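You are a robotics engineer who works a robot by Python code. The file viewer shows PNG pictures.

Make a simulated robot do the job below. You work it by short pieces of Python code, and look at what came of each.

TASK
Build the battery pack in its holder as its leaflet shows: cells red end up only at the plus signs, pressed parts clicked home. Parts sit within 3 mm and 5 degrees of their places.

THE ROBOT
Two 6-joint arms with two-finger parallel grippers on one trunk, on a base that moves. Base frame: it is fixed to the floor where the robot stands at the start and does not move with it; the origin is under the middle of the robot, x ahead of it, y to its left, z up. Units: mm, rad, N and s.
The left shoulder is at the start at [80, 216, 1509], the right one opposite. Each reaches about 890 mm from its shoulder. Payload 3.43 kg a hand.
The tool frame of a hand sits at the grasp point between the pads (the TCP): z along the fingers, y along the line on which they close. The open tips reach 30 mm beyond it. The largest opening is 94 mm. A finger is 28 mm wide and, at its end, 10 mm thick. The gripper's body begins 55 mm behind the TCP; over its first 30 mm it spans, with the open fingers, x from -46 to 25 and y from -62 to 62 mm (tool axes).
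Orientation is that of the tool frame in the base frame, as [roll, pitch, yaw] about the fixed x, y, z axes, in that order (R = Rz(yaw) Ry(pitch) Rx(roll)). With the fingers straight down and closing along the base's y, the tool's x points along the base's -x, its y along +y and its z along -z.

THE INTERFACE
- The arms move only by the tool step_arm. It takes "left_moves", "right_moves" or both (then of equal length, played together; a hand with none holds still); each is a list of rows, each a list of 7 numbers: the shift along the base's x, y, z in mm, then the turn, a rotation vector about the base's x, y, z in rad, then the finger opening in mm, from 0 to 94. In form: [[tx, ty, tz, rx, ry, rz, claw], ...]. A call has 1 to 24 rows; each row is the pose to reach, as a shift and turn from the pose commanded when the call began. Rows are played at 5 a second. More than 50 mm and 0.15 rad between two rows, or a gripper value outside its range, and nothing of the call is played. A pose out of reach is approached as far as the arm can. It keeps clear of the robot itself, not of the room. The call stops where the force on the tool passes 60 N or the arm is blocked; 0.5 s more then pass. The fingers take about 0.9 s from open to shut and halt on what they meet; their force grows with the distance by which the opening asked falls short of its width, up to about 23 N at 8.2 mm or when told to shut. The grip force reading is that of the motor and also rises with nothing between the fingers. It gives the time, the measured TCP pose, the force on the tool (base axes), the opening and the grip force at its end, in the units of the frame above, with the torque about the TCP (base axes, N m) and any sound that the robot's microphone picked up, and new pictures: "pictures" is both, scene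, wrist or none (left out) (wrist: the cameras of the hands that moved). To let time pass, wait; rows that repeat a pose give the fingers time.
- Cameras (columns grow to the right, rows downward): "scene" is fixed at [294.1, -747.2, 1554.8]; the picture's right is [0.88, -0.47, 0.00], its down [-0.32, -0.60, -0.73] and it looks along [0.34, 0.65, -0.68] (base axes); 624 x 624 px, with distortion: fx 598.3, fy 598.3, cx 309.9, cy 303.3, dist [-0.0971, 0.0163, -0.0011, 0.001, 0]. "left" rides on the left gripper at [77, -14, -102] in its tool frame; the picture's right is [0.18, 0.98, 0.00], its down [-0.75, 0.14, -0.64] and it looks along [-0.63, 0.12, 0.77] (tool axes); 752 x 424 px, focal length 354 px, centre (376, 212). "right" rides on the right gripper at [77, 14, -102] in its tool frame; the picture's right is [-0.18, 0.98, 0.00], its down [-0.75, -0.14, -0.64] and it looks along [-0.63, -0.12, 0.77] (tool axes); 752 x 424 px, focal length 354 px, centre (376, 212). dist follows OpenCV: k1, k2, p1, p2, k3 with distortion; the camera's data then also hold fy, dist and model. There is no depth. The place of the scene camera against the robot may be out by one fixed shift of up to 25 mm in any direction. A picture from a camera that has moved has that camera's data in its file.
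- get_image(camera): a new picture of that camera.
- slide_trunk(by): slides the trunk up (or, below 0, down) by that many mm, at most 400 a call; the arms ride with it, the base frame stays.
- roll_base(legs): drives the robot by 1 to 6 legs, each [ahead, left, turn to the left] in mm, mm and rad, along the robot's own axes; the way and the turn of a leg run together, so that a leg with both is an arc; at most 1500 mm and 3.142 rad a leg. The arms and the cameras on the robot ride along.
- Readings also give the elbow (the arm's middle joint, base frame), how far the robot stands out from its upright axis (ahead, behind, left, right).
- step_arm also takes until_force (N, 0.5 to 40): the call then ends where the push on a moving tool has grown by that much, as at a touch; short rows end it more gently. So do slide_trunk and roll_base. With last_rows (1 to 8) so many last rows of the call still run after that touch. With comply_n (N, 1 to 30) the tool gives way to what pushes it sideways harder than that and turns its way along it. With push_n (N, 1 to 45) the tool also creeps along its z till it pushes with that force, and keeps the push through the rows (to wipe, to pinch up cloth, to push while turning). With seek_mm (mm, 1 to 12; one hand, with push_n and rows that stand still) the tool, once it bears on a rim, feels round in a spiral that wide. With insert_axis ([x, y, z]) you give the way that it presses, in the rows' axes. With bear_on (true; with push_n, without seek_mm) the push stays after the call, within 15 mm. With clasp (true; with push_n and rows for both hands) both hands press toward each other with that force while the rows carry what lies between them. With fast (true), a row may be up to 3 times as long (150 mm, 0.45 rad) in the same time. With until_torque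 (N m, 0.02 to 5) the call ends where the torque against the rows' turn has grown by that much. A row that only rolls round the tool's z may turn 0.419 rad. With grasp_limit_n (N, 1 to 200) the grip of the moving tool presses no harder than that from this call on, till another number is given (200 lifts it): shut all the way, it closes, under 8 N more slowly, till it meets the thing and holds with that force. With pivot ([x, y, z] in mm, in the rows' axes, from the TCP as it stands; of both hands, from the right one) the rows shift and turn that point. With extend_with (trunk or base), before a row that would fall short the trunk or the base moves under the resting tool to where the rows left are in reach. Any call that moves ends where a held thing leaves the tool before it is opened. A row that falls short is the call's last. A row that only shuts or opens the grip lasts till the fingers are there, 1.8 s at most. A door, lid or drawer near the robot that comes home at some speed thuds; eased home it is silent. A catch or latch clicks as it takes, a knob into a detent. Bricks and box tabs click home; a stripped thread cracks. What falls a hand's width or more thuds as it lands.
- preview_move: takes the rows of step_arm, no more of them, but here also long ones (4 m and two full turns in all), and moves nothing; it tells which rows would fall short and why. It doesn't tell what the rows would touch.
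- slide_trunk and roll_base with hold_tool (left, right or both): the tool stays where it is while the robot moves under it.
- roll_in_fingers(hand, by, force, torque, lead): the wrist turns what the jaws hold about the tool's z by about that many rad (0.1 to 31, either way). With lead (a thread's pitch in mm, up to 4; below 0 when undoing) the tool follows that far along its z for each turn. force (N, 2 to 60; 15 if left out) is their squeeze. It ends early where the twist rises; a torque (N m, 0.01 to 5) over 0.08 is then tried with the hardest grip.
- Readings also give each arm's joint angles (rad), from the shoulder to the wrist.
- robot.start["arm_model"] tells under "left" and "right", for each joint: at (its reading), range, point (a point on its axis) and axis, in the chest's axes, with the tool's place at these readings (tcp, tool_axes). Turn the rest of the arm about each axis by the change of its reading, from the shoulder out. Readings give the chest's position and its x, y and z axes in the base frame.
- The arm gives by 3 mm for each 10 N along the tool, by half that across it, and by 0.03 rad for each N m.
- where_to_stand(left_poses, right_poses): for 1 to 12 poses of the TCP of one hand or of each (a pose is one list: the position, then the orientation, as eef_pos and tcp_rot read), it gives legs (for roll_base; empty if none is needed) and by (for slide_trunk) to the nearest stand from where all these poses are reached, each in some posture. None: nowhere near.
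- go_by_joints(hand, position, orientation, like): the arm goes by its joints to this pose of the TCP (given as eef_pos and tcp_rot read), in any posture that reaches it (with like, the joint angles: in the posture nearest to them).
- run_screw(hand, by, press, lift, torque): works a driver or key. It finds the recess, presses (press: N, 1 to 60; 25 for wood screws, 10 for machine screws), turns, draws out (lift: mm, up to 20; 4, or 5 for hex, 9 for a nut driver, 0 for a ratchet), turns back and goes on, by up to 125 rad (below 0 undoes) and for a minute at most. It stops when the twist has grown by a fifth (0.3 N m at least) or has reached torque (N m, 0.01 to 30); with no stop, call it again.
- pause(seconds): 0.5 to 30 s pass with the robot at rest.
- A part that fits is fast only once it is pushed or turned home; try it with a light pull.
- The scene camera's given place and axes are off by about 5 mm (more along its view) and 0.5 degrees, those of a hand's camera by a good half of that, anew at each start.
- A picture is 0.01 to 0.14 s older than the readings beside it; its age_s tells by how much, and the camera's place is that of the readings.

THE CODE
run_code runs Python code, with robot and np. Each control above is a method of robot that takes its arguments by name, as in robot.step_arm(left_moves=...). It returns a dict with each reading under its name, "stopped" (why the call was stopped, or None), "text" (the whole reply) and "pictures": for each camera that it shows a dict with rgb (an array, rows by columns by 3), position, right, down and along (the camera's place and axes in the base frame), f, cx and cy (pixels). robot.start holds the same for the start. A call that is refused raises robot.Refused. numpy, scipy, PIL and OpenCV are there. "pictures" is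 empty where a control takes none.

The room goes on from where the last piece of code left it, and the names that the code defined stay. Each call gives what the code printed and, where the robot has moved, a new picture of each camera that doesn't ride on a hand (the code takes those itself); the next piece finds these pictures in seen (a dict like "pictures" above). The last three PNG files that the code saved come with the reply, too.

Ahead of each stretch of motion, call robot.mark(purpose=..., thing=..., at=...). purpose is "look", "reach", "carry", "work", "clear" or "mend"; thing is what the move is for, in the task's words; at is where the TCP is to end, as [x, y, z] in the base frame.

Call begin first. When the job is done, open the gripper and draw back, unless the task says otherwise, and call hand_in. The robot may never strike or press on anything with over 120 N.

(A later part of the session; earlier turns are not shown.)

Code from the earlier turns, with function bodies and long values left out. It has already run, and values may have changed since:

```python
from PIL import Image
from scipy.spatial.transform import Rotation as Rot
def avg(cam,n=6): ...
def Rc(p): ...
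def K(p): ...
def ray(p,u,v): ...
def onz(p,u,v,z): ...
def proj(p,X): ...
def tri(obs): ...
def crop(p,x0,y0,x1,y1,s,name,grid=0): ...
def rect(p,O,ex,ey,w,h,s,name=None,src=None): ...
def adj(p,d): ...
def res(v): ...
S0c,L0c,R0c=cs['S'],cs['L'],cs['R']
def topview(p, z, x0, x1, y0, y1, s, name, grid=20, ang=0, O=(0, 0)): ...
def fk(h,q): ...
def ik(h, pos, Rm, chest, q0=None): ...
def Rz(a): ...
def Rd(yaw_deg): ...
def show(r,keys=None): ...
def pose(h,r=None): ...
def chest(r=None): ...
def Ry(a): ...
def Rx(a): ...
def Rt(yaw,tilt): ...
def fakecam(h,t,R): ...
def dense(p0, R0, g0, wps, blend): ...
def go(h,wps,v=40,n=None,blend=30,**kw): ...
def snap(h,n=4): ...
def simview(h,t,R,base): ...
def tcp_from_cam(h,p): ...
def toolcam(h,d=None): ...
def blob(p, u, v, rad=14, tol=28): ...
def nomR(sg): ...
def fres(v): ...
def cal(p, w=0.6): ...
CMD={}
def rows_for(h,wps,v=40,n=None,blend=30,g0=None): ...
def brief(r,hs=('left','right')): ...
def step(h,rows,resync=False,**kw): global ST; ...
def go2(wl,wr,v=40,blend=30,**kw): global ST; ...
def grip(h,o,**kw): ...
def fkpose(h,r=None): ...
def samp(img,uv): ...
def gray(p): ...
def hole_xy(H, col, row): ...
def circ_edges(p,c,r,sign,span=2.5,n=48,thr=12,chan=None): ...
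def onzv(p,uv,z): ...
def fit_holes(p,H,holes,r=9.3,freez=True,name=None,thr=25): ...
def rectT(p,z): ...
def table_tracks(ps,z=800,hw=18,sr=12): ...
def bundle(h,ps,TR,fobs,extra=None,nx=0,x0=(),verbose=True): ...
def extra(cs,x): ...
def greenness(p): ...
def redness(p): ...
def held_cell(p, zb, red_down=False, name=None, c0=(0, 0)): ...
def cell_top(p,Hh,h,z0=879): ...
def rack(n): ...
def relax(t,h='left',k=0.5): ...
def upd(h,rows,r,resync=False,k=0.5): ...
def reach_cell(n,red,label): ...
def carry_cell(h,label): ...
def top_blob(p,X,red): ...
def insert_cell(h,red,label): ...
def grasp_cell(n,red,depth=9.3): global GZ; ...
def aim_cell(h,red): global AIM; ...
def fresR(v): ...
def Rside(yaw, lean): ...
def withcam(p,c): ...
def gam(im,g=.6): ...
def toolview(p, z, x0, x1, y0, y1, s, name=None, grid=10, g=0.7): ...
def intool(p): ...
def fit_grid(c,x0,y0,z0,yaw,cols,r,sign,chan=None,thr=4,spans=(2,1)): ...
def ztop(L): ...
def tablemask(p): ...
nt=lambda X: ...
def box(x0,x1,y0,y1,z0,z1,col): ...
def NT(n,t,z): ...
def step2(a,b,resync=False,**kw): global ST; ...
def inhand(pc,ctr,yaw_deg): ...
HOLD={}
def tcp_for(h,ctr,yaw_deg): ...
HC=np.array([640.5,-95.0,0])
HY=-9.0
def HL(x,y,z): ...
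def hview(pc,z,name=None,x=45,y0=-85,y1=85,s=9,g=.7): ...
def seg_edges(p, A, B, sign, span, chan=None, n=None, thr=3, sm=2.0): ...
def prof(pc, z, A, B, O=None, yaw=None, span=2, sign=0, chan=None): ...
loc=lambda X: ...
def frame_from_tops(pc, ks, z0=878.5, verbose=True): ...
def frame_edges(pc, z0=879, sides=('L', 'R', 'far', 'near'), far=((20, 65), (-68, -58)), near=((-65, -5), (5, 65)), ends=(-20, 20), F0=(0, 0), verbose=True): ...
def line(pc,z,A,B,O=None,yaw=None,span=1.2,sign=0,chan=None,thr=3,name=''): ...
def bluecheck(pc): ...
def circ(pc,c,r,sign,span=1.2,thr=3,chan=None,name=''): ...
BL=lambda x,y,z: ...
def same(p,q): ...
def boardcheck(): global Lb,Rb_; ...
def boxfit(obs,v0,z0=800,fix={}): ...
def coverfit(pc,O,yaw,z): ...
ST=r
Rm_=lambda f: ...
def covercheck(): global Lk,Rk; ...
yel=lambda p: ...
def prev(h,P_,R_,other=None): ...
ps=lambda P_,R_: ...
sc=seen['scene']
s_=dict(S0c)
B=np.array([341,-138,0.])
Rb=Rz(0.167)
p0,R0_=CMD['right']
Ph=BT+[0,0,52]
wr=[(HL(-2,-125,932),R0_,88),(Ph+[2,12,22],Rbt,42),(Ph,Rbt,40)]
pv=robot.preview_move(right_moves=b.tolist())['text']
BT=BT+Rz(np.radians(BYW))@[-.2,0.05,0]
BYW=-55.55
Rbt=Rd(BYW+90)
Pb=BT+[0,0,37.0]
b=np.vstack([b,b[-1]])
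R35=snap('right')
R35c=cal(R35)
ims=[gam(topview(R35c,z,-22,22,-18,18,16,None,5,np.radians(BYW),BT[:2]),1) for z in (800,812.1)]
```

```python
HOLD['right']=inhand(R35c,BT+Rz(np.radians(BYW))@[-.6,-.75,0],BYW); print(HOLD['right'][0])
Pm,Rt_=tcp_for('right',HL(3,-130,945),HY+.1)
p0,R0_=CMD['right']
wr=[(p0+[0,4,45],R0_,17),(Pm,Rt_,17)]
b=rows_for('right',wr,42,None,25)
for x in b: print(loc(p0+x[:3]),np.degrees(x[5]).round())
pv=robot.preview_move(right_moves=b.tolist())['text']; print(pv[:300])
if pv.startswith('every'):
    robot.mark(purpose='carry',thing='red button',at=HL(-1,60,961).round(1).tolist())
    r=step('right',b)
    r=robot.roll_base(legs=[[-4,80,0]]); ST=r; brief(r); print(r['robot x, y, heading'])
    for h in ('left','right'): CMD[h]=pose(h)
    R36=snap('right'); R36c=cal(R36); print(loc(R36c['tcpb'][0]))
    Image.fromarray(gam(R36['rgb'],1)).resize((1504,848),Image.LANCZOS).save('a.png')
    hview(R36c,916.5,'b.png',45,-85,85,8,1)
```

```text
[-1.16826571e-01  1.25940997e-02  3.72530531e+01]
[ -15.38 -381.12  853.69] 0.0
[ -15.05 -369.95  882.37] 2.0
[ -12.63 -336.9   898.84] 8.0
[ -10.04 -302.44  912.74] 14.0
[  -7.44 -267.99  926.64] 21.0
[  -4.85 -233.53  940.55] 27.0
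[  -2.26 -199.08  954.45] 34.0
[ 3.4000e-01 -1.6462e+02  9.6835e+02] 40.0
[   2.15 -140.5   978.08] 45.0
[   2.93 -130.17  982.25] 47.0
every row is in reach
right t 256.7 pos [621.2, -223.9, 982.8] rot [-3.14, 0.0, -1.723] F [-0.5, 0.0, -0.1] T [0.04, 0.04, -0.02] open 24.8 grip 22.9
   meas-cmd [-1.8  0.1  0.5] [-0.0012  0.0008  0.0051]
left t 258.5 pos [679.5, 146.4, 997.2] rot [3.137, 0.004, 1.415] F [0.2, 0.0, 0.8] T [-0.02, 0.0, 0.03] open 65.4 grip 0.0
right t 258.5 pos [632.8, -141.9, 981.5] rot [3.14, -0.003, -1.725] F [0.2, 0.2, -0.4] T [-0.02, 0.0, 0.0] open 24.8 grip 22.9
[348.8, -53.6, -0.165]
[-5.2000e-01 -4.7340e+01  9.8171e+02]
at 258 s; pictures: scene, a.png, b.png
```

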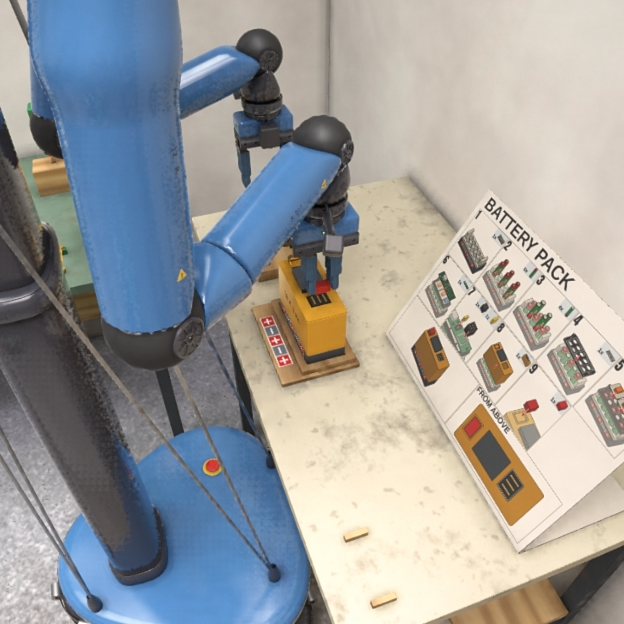

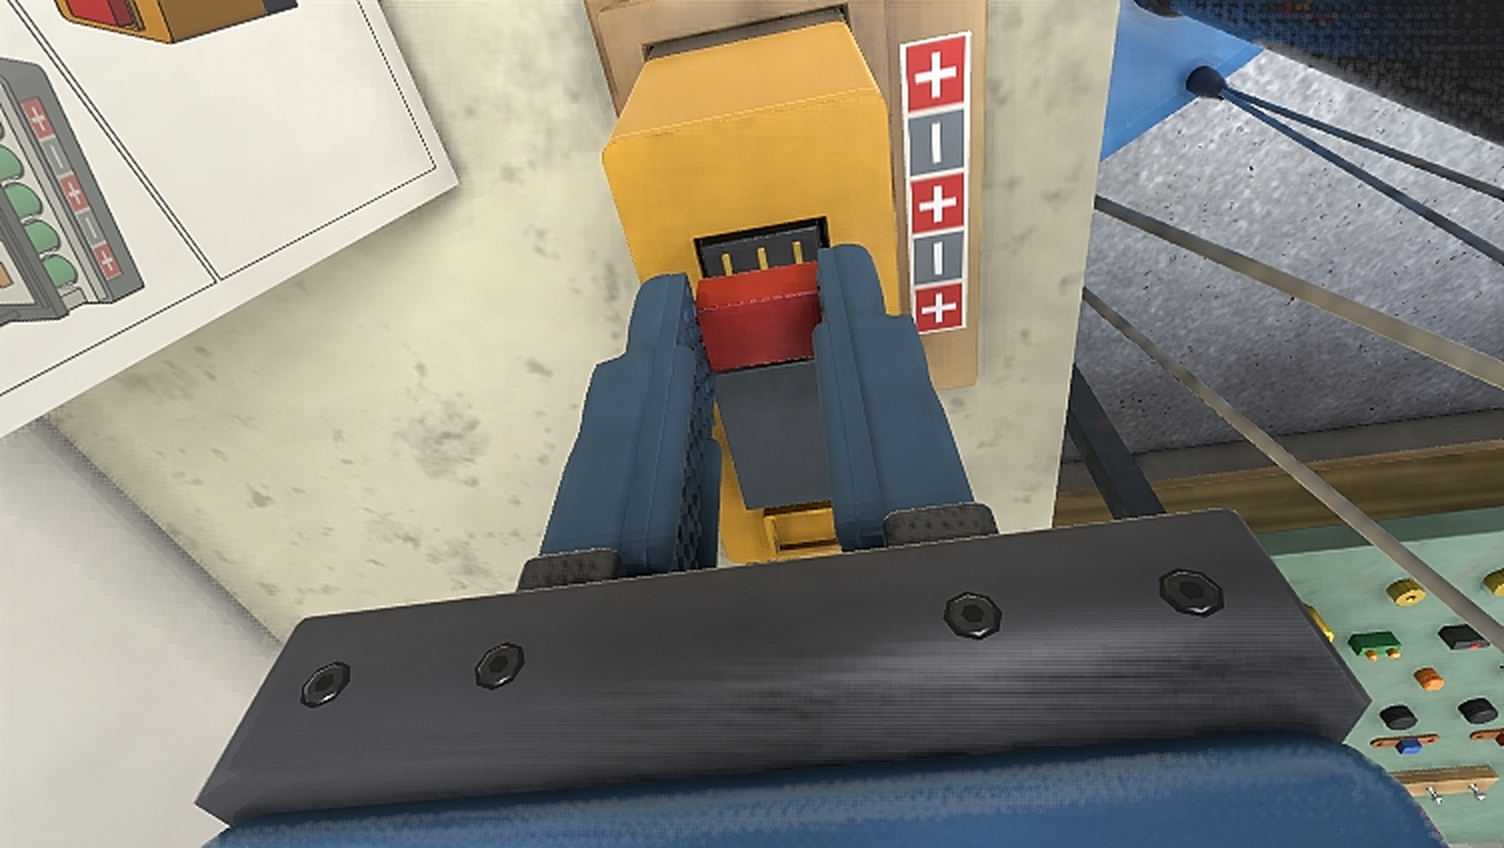

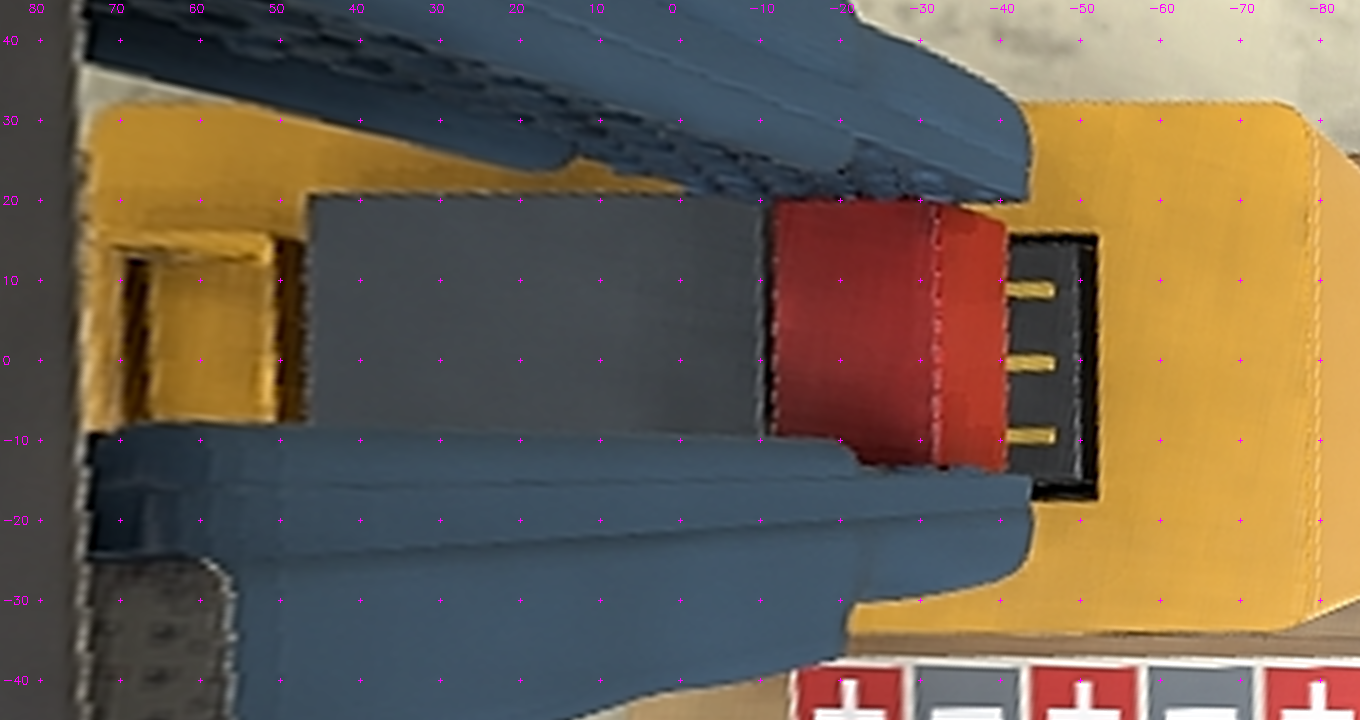

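```python
Pt,Rt_=tcp_for('right',HL(-0.8,58.6,925),HY+.1)
p0,R0_=CMD['right']
b=rows_for('right',[(Pt+[0,0,12],Rt_,17),(Pt,Rt_,17)],26,None,8)
for x in b: print(loc(p0+x[:3]))
pv=robot.preview_move(right_moves=b.tolist())['text']; print(pv[:300])
pv2=robot.preview_move(right_moves=[[*(Pt+[2,4,-10]-p0),0,0,0,17]])['text']; print(pv2[:300])
def btncheck():
    global Rq
    Rq=cal(snap('right')); t,R=Rq['tcpb']; Cb=t+R@HOLD['right'][0]; print(loc(Cb),np.degrees(Rot.from_matrix(R@HOLD['right'][1]).as_euler('xyz')).round(2))
    Image.fromarray(gam(Rq['rgb'],1)).resize((1504,848),Image.LANCZOS).save('a.png')
    ims=[gam(topview(Rq,z,-36,36,30,80,11,None,5,np.radians(HY),HC[:2]),1) for z in (916.5,921,Cb[2])]
    Image.fromarray(np.hstack(ims)).save('b.png'); return Cb
if pv.startswith('every'):
    robot.mark(purpose='carry',thing='red button',at=Pt.round(1).tolist())
    r=step('right',b); Cb=btncheck()
```

```text
[-3.2000e-01 -3.7720e+01  9.8083e+02]
[-4.3000e-01 -1.9190e+01  9.7956e+02]
[-5.5000e-01  2.6100e+00  9.7807e+02]
[-6.8000e-01  2.4410e+01  9.7658e+02]
[-8.0000e-01  4.6210e+01  9.7509e+02]
[-8.7000e-01  5.8400e+01  9.6881e+02]
[-8.7000e-01  5.8430e+01  9.6225e+02]
every row is in reach
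every row is in reach
right t 260.4 pos [647.2, -40.5, 962.7] rot [-3.137, 0.004, -1.726] F [-0.5, -0.5, 0.0] T [0.0, 0.02, -0.07] open 24.8 grip 22.2
   meas-cmd [-1.6 -3.4  0.4] [ 0.0023 -0.0028  0.0021]
[ -2.29  55.55 926.06] [ 0.19 -0.11 -8.72]
at 260 s; pictures: scene, a.png, b.png
```

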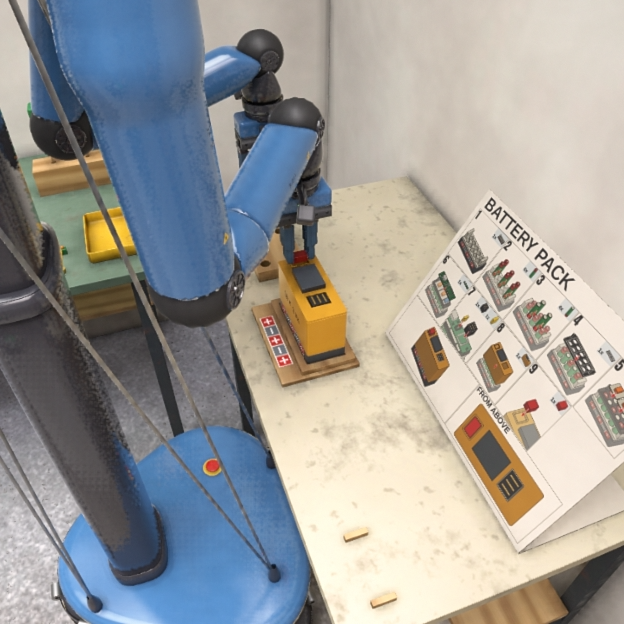

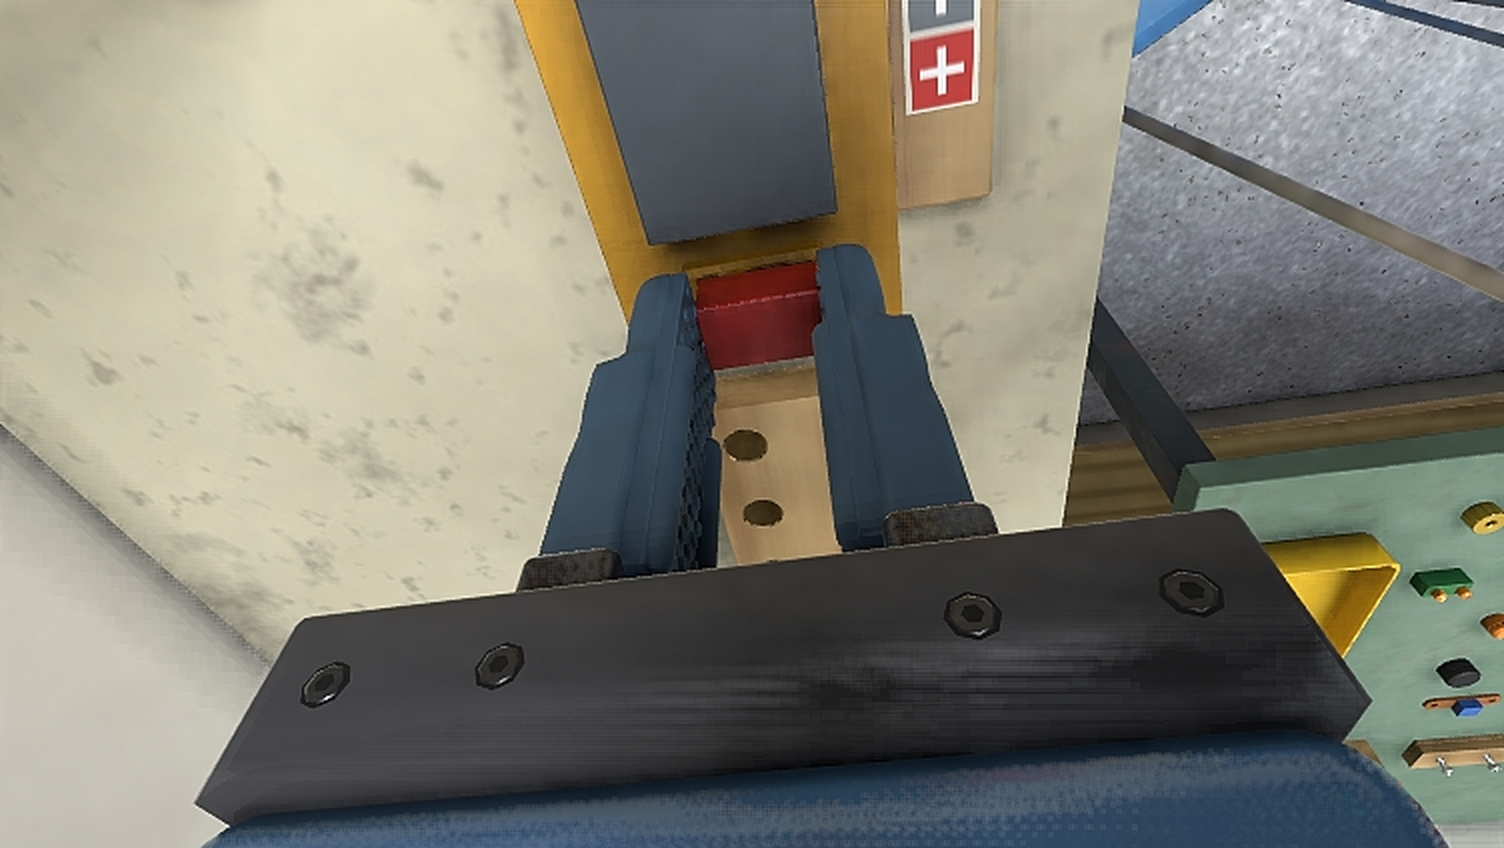

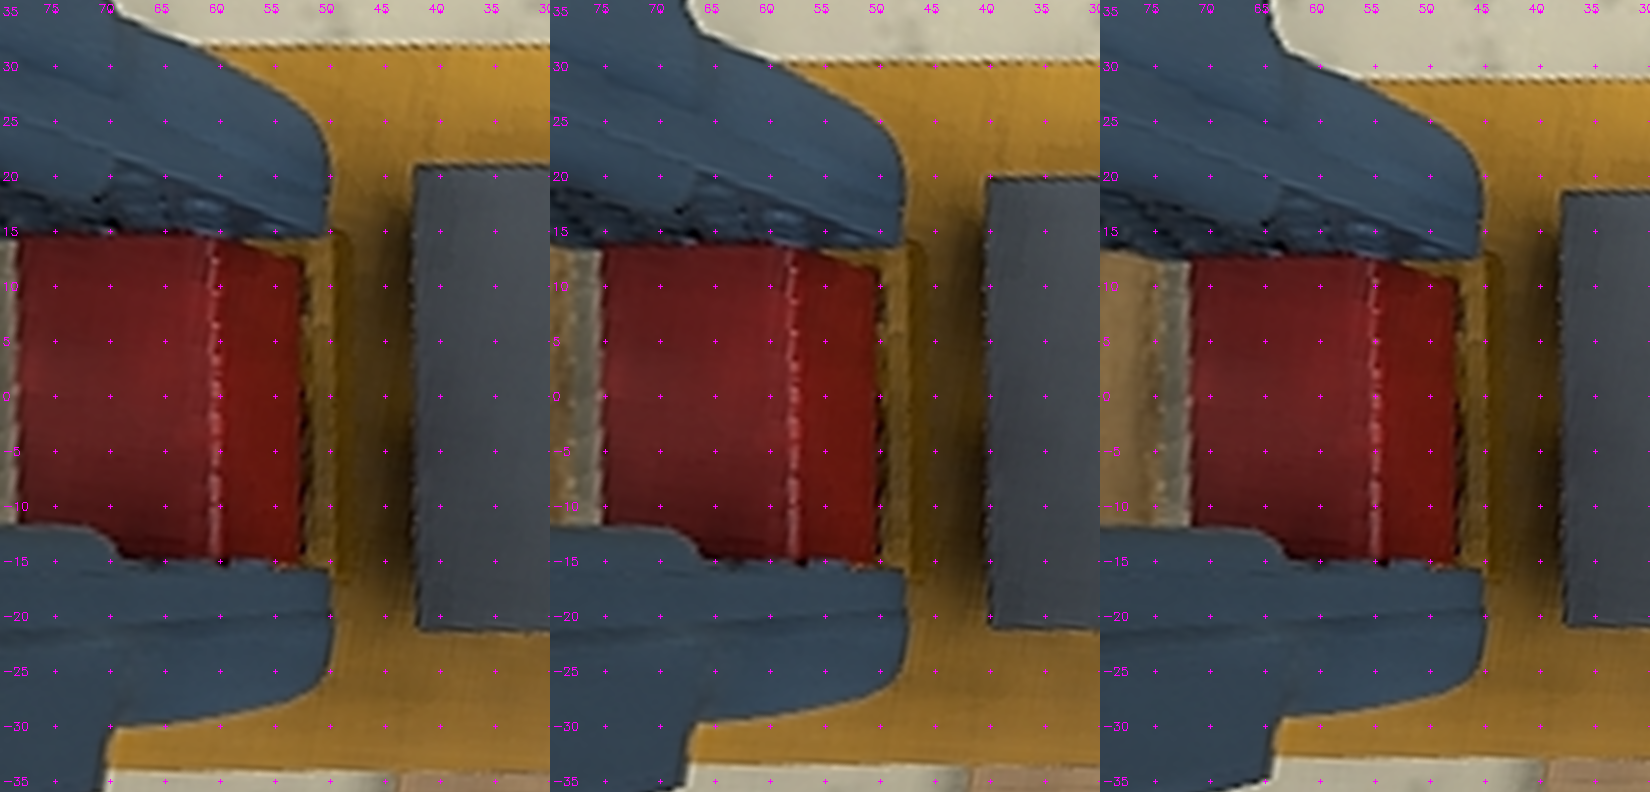

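```python
d=Rz(np.radians(HY))@[1.1,3.0,-4.0]; th=np.radians(-.25)
r=step('right',[[*(d*.45),0,0,th*.5,17],[*(d*.85),0,0,th,17],[*d,0,0,th,17]]); Cb=btncheck()
pc=Rq; Y=pc['rgbf'][...,0]-pc['rgbf'][...,2]
line(pc,915.5,(32,5),(32,45),span=2,chan=Y,name='far'); line(pc,915.5,(-34,5),(-34,45),span=2,chan=Y,name='near'); line(pc,923.8,(-15,39.5),(15,39.5),span=2,chan=Y,name='pad')
```

```text
right t 261.3 pos [650.6, -36.5, 957.7] rot [-3.138, 0.004, -1.736] F [0.2, 0.3, -0.1] T [-0.01, 0.0, 0.02] open 24.8 grip 22.6
   meas-cmd [ 1.1 -0.5 -0.8] [ 0.0013 -0.0004 -0.0046]
[8.0000e-02 5.9510e+01 9.2049e+02] [ 0.12 -0.   -9.28]
far x = 32.71 at y 25.0 yaw 0.04 n 80 80
near x = -33.63 at y 25.0 yaw -0.13 n 80 72
pad y = 38.9 at x 0.0 yaw 0.31 n 60 60
at 261 s; pictures: scene, a.png, b.png
```

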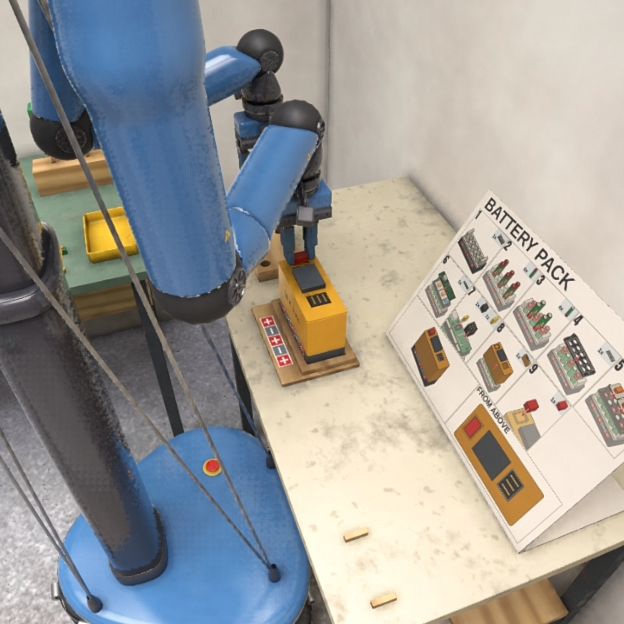

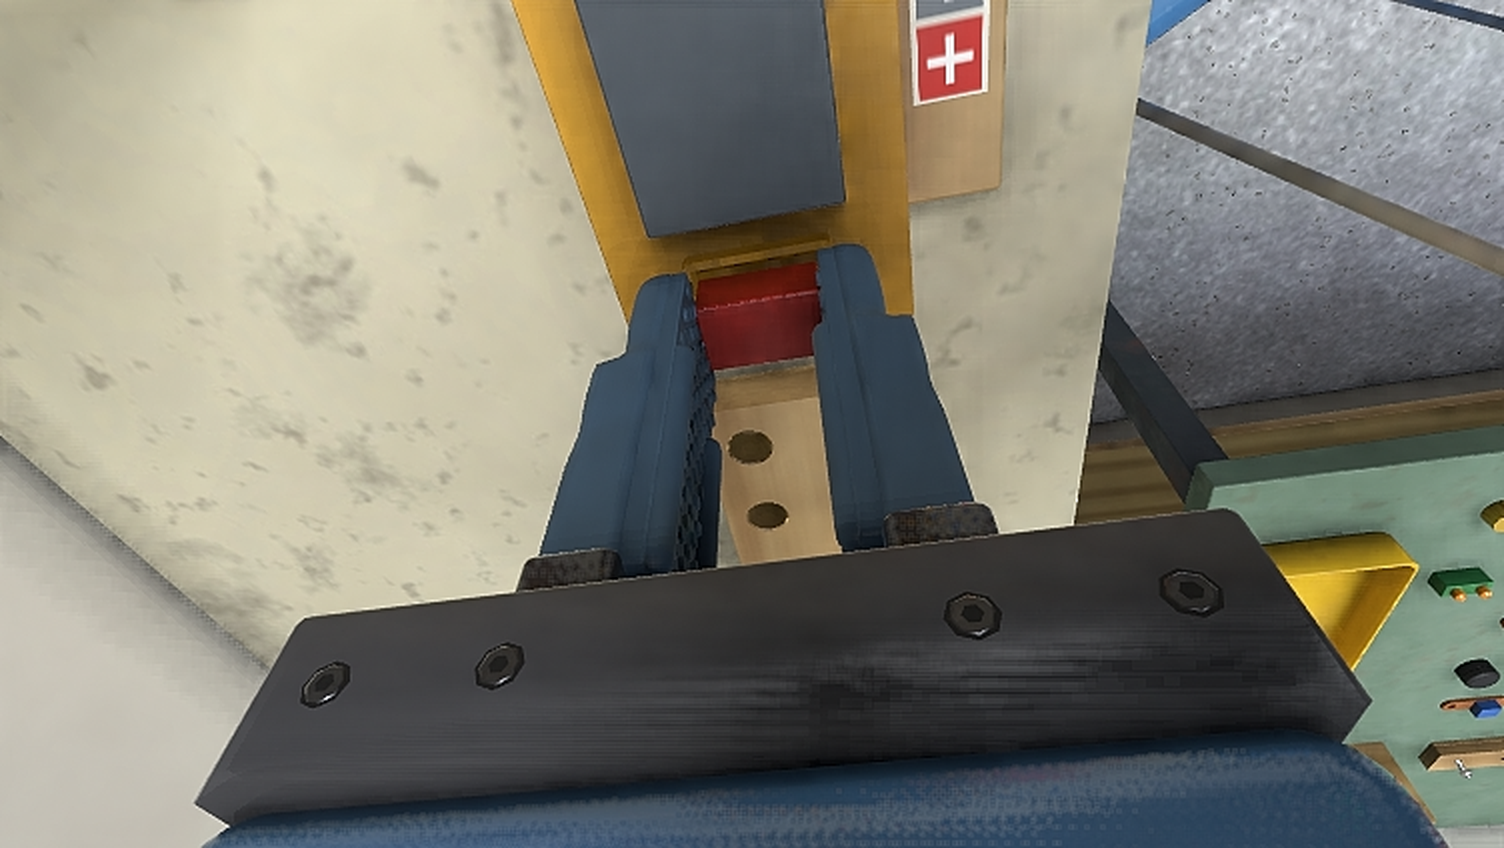

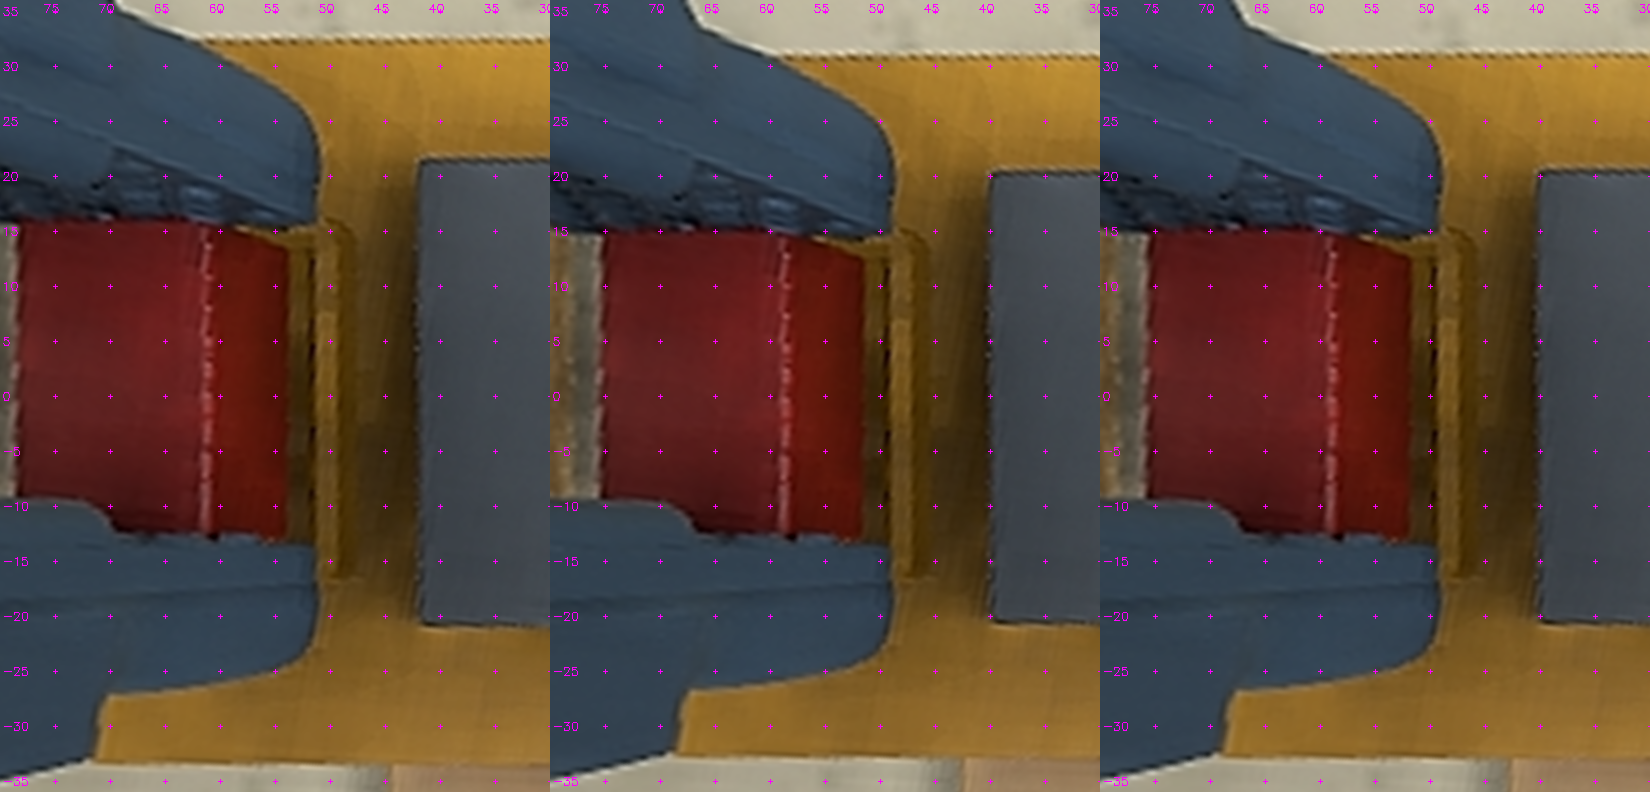

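```python
d=Rz(np.radians(HY))@[-0.7,-0.1,0]; th=np.radians(.2); t=Rq['tcpb'][0]
robot.mark(purpose='work',thing='red button',at=(t+d+[0,0,-5]).round(1).tolist())
rows=[[d[0],d[1],z,0,0,th,17] for z in (-.3,-1.5,-3,-4.5,-6,-7.5,-9,-10.5)]
r=step('right',rows,until_force=10); print(r.get('heard')); Cb=btncheck()
```

```text
right t 263.2 pos [649.3, -35.3, 953.5] rot [-3.136, 0.004, -1.736] F [-0.5, -0.3, 1.7] T [-0.04, -0.04, -0.03] open 24.8 grip 22.7
  stopped: stopped in row 7 (right hand): the force on the tool changed by as much as was asked; the commanded pose now lies on the row's line, as far along as the tool got {'heard': 'snap', 'stopped in row 7 (right hand)': "the force on the tool changed by as much as was asked; the commanded pose now lies on the row's line, as far along as the tool got"}
   meas-cmd [-0.1  1.   5.9] [ 0.0003 -0.0022 -0.0058]
snap
[-8.3000e-01  6.0000e+01  9.1659e+02] [ 0.13 -0.14 -9.29]
at 263 s; pictures: scene, a.png, b.png
```

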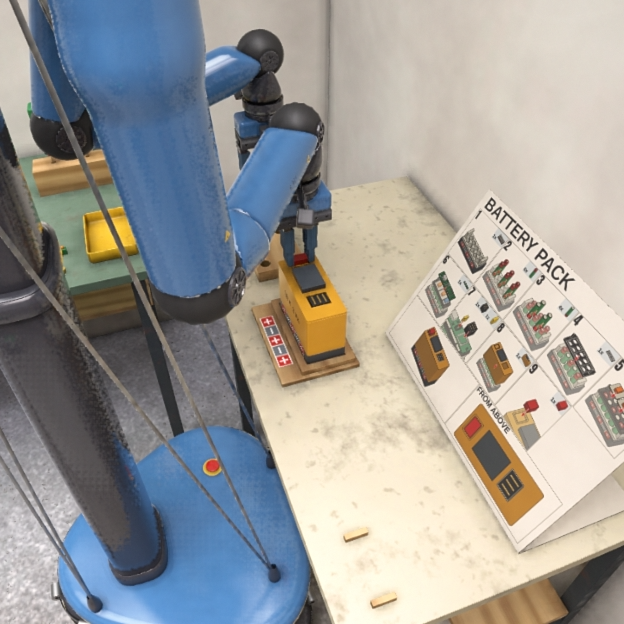

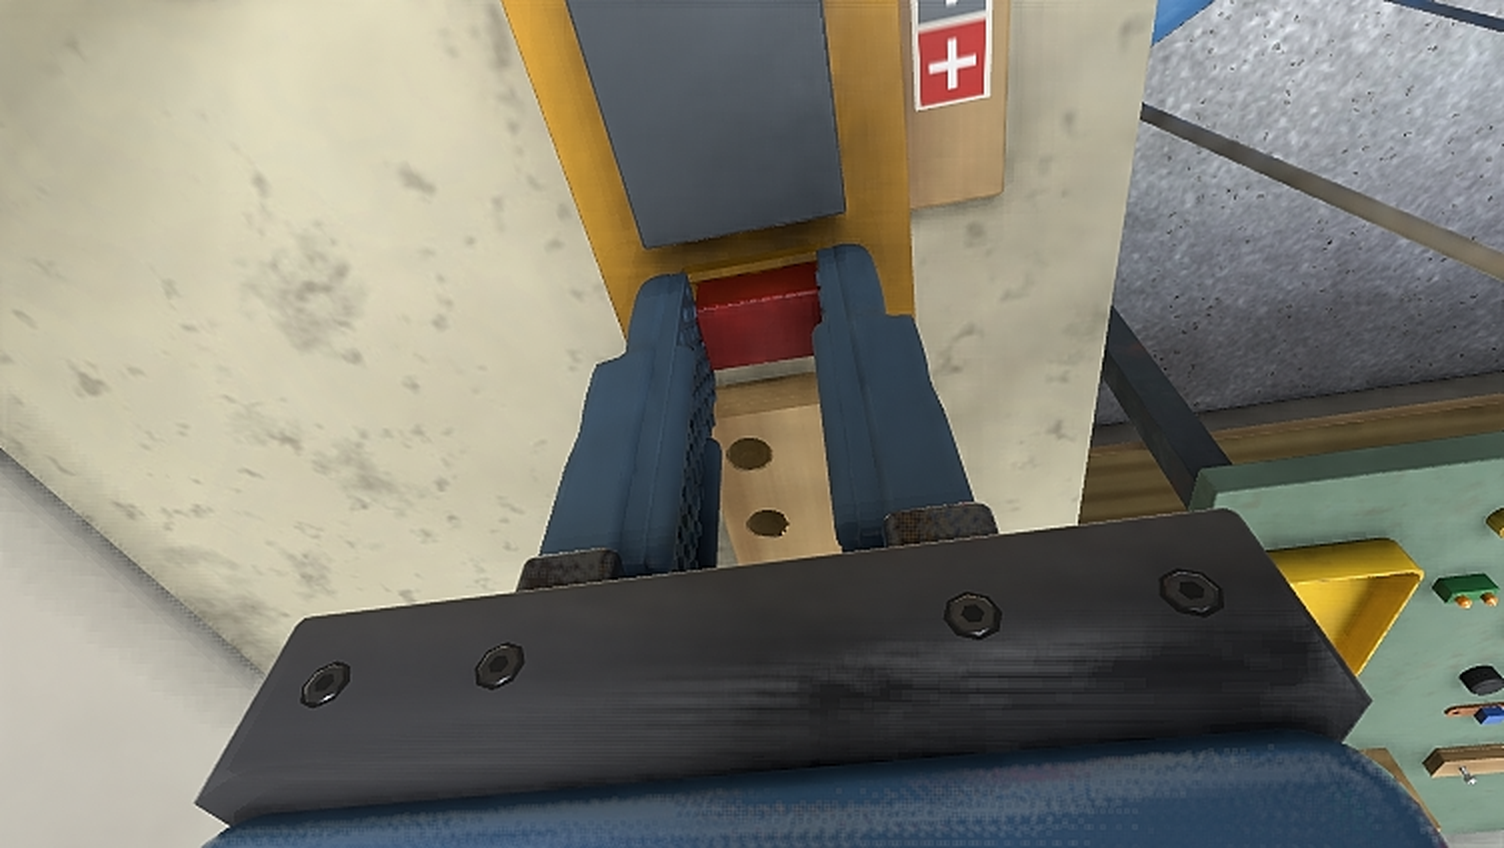

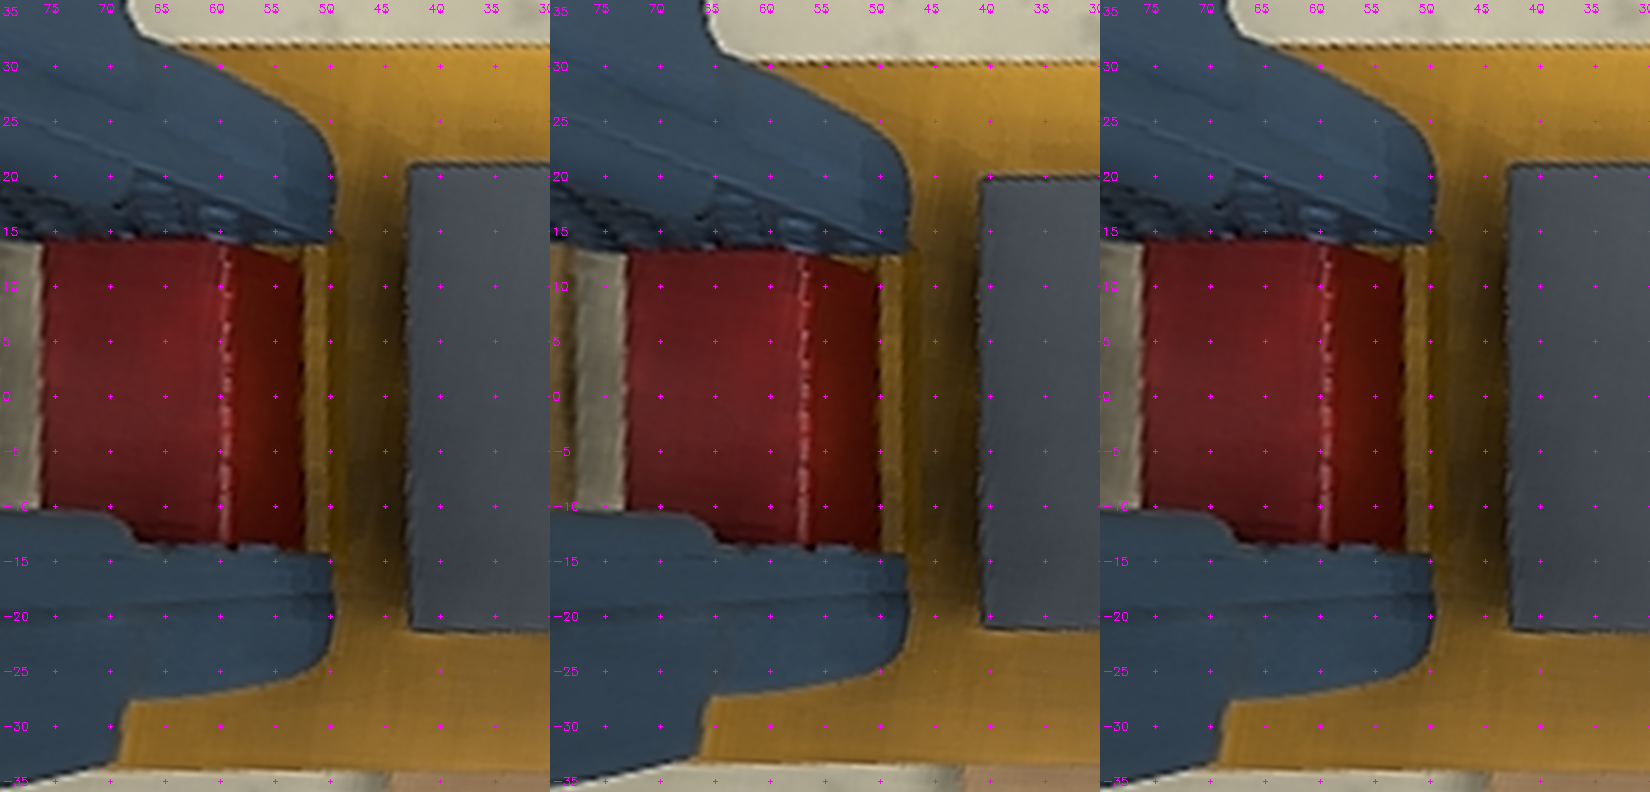

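```python
robot.mark(purpose='work',thing='red button',at=(Rq['tcpb'][0]+[0,0,.5]).round(1).tolist())
z0=pose('right')[0][2]
r=step('right',[[0,0,z,0,0,0,17] for z in (.7,1.4,2.1,2.8,3.5)],until_force=3.5); print(r.get('heard'))
if r['stopped'] and pose('right')[0][2]-z0<1.6:
    Pe=HL(0,-150,1015); p0,R0_=CMD['right']
    b=rows_for('right',[(p0+[0,0,30],R0_,46),(Pe,R0_,70)],40,None,15,g0=40); b=np.vstack([[0,0,0,0,0,0,40],b])
    pv=robot.preview_move(right_moves=b.tolist())['text']; print(pv[:300])
    if pv.startswith('every'):
        robot.mark(purpose='clear',thing='red button',at=Pe.round(1).tolist())
        r=step('right',b); print(r.get('heard'))
        R37=snap('right'); R37c=cal(R37)
        Image.fromarray(gam(R37['rgb'],1)).resize((1504,848),Image.LANCZOS).save('a.png')
        sc=robot.get_image(camera='scene')['pictures']['scene']; crop(sc,220,220,560,560,4,'b.png',0)
```

```text
right t 264.5 pos [649.4, -34.8, 953.6] rot [-3.135, 0.0, -1.734] F [-0.8, -0.6, 1.1] T [-0.06, -0.02, -0.05] open 24.8 grip 22.5
  stopped: stopped in row 4 (right hand): the force on the tool changed by as much as was asked; the commanded pose now lies on the row's line, as far along as the tool got {'stopped in row 4 (right hand)': "the force on the tool changed by as much as was asked; the commanded pose now lies on the row's line, as far along as the tool got"}
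   meas-cmd [ 0.1  0.5 -3.4] [-0.0041 -0.0003  0.002 ]
None
every row is in reach
right t 267.6 pos [615.2, -242.6, 1016.8] rot [-3.135, 0.007, -1.732] F [-0.4, 0.9, 0.1] T [0.02, 0.0, -0.01] open 73.1 grip 0.1
   meas-cmd [-1.8  0.6  1.8] [ 0.0069 -0.0011  0.002 ]
None
at 268 s; pictures: scene, a.png, b.png
```

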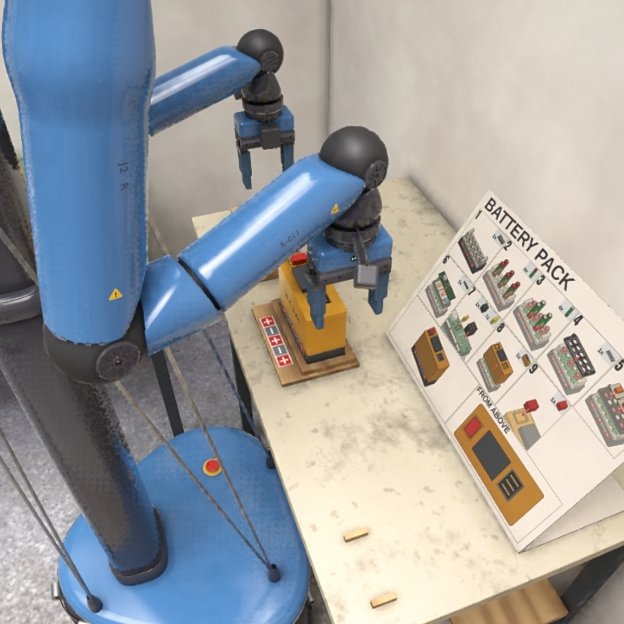

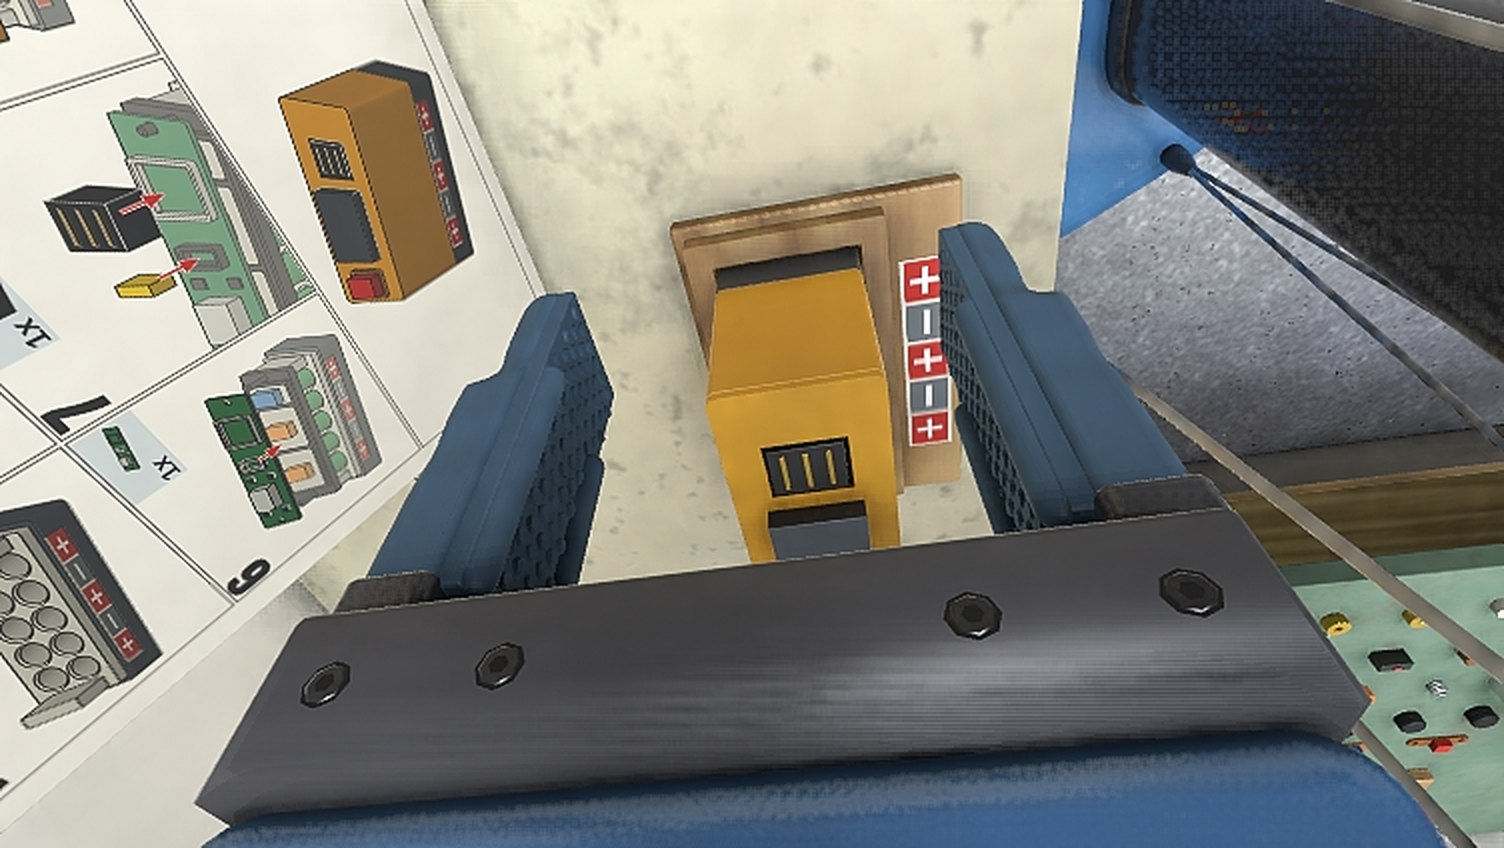

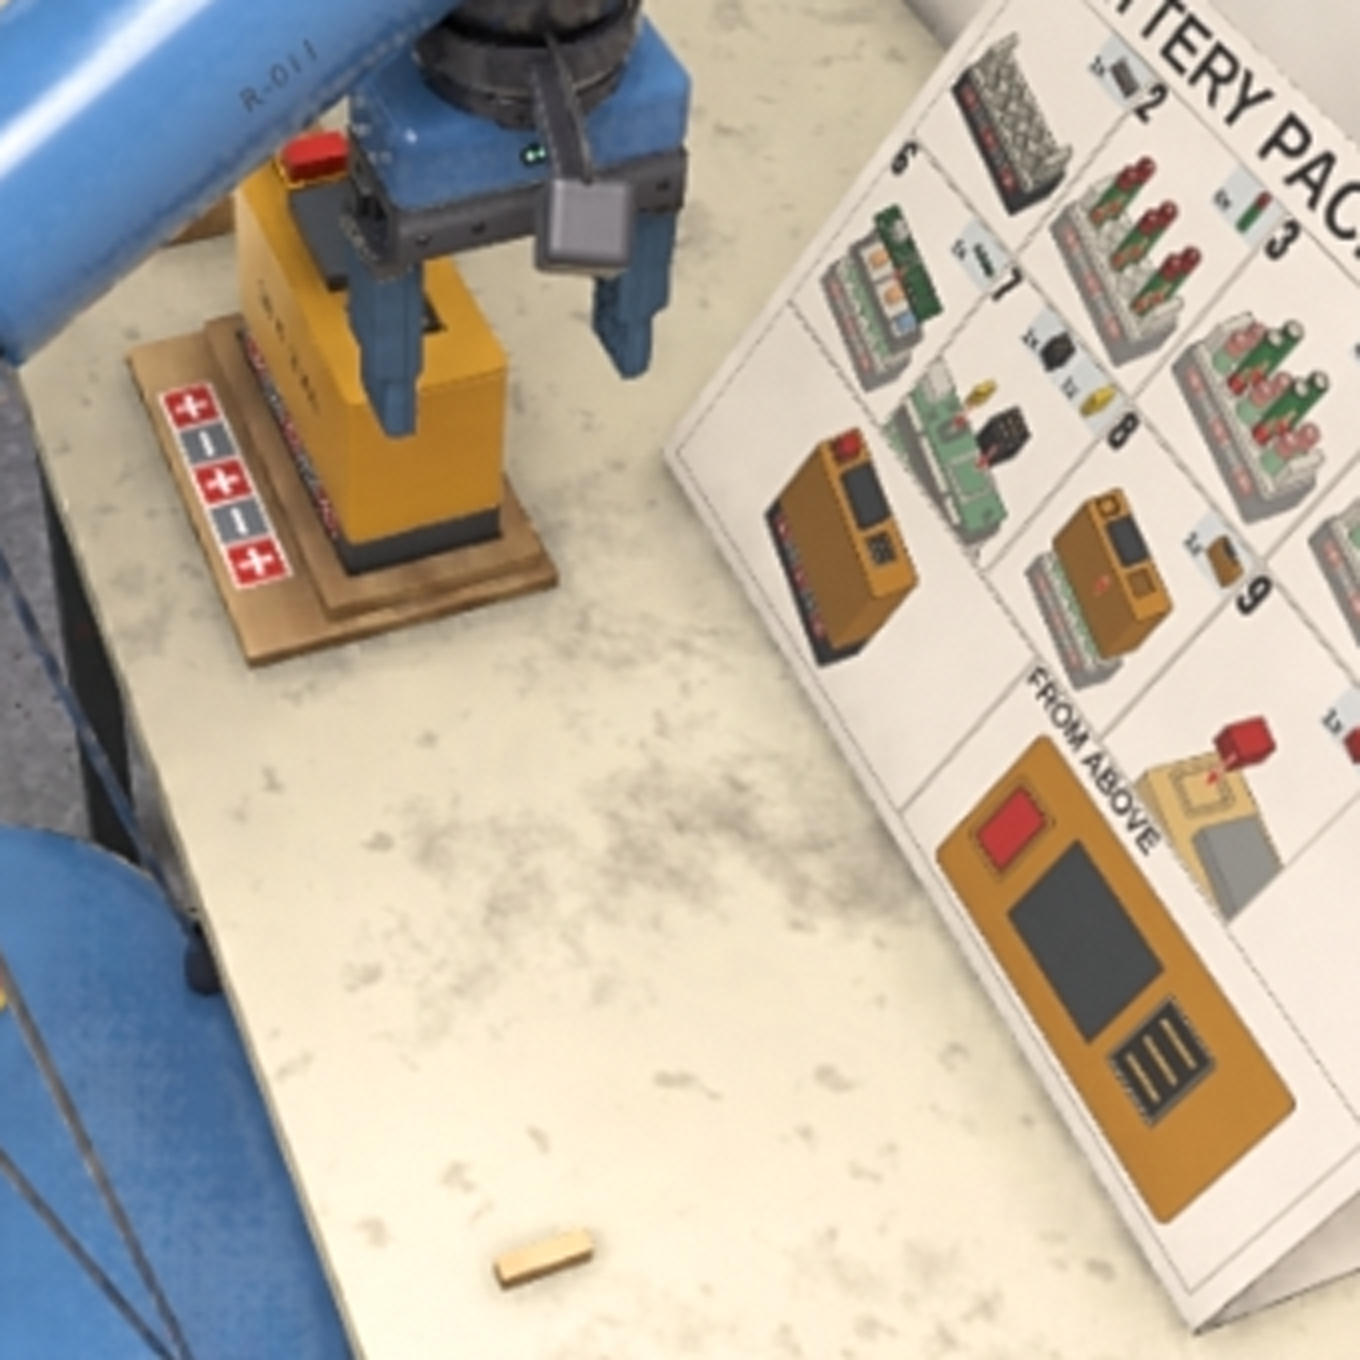

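Request:
hand_in()

```text
Handed in.
```

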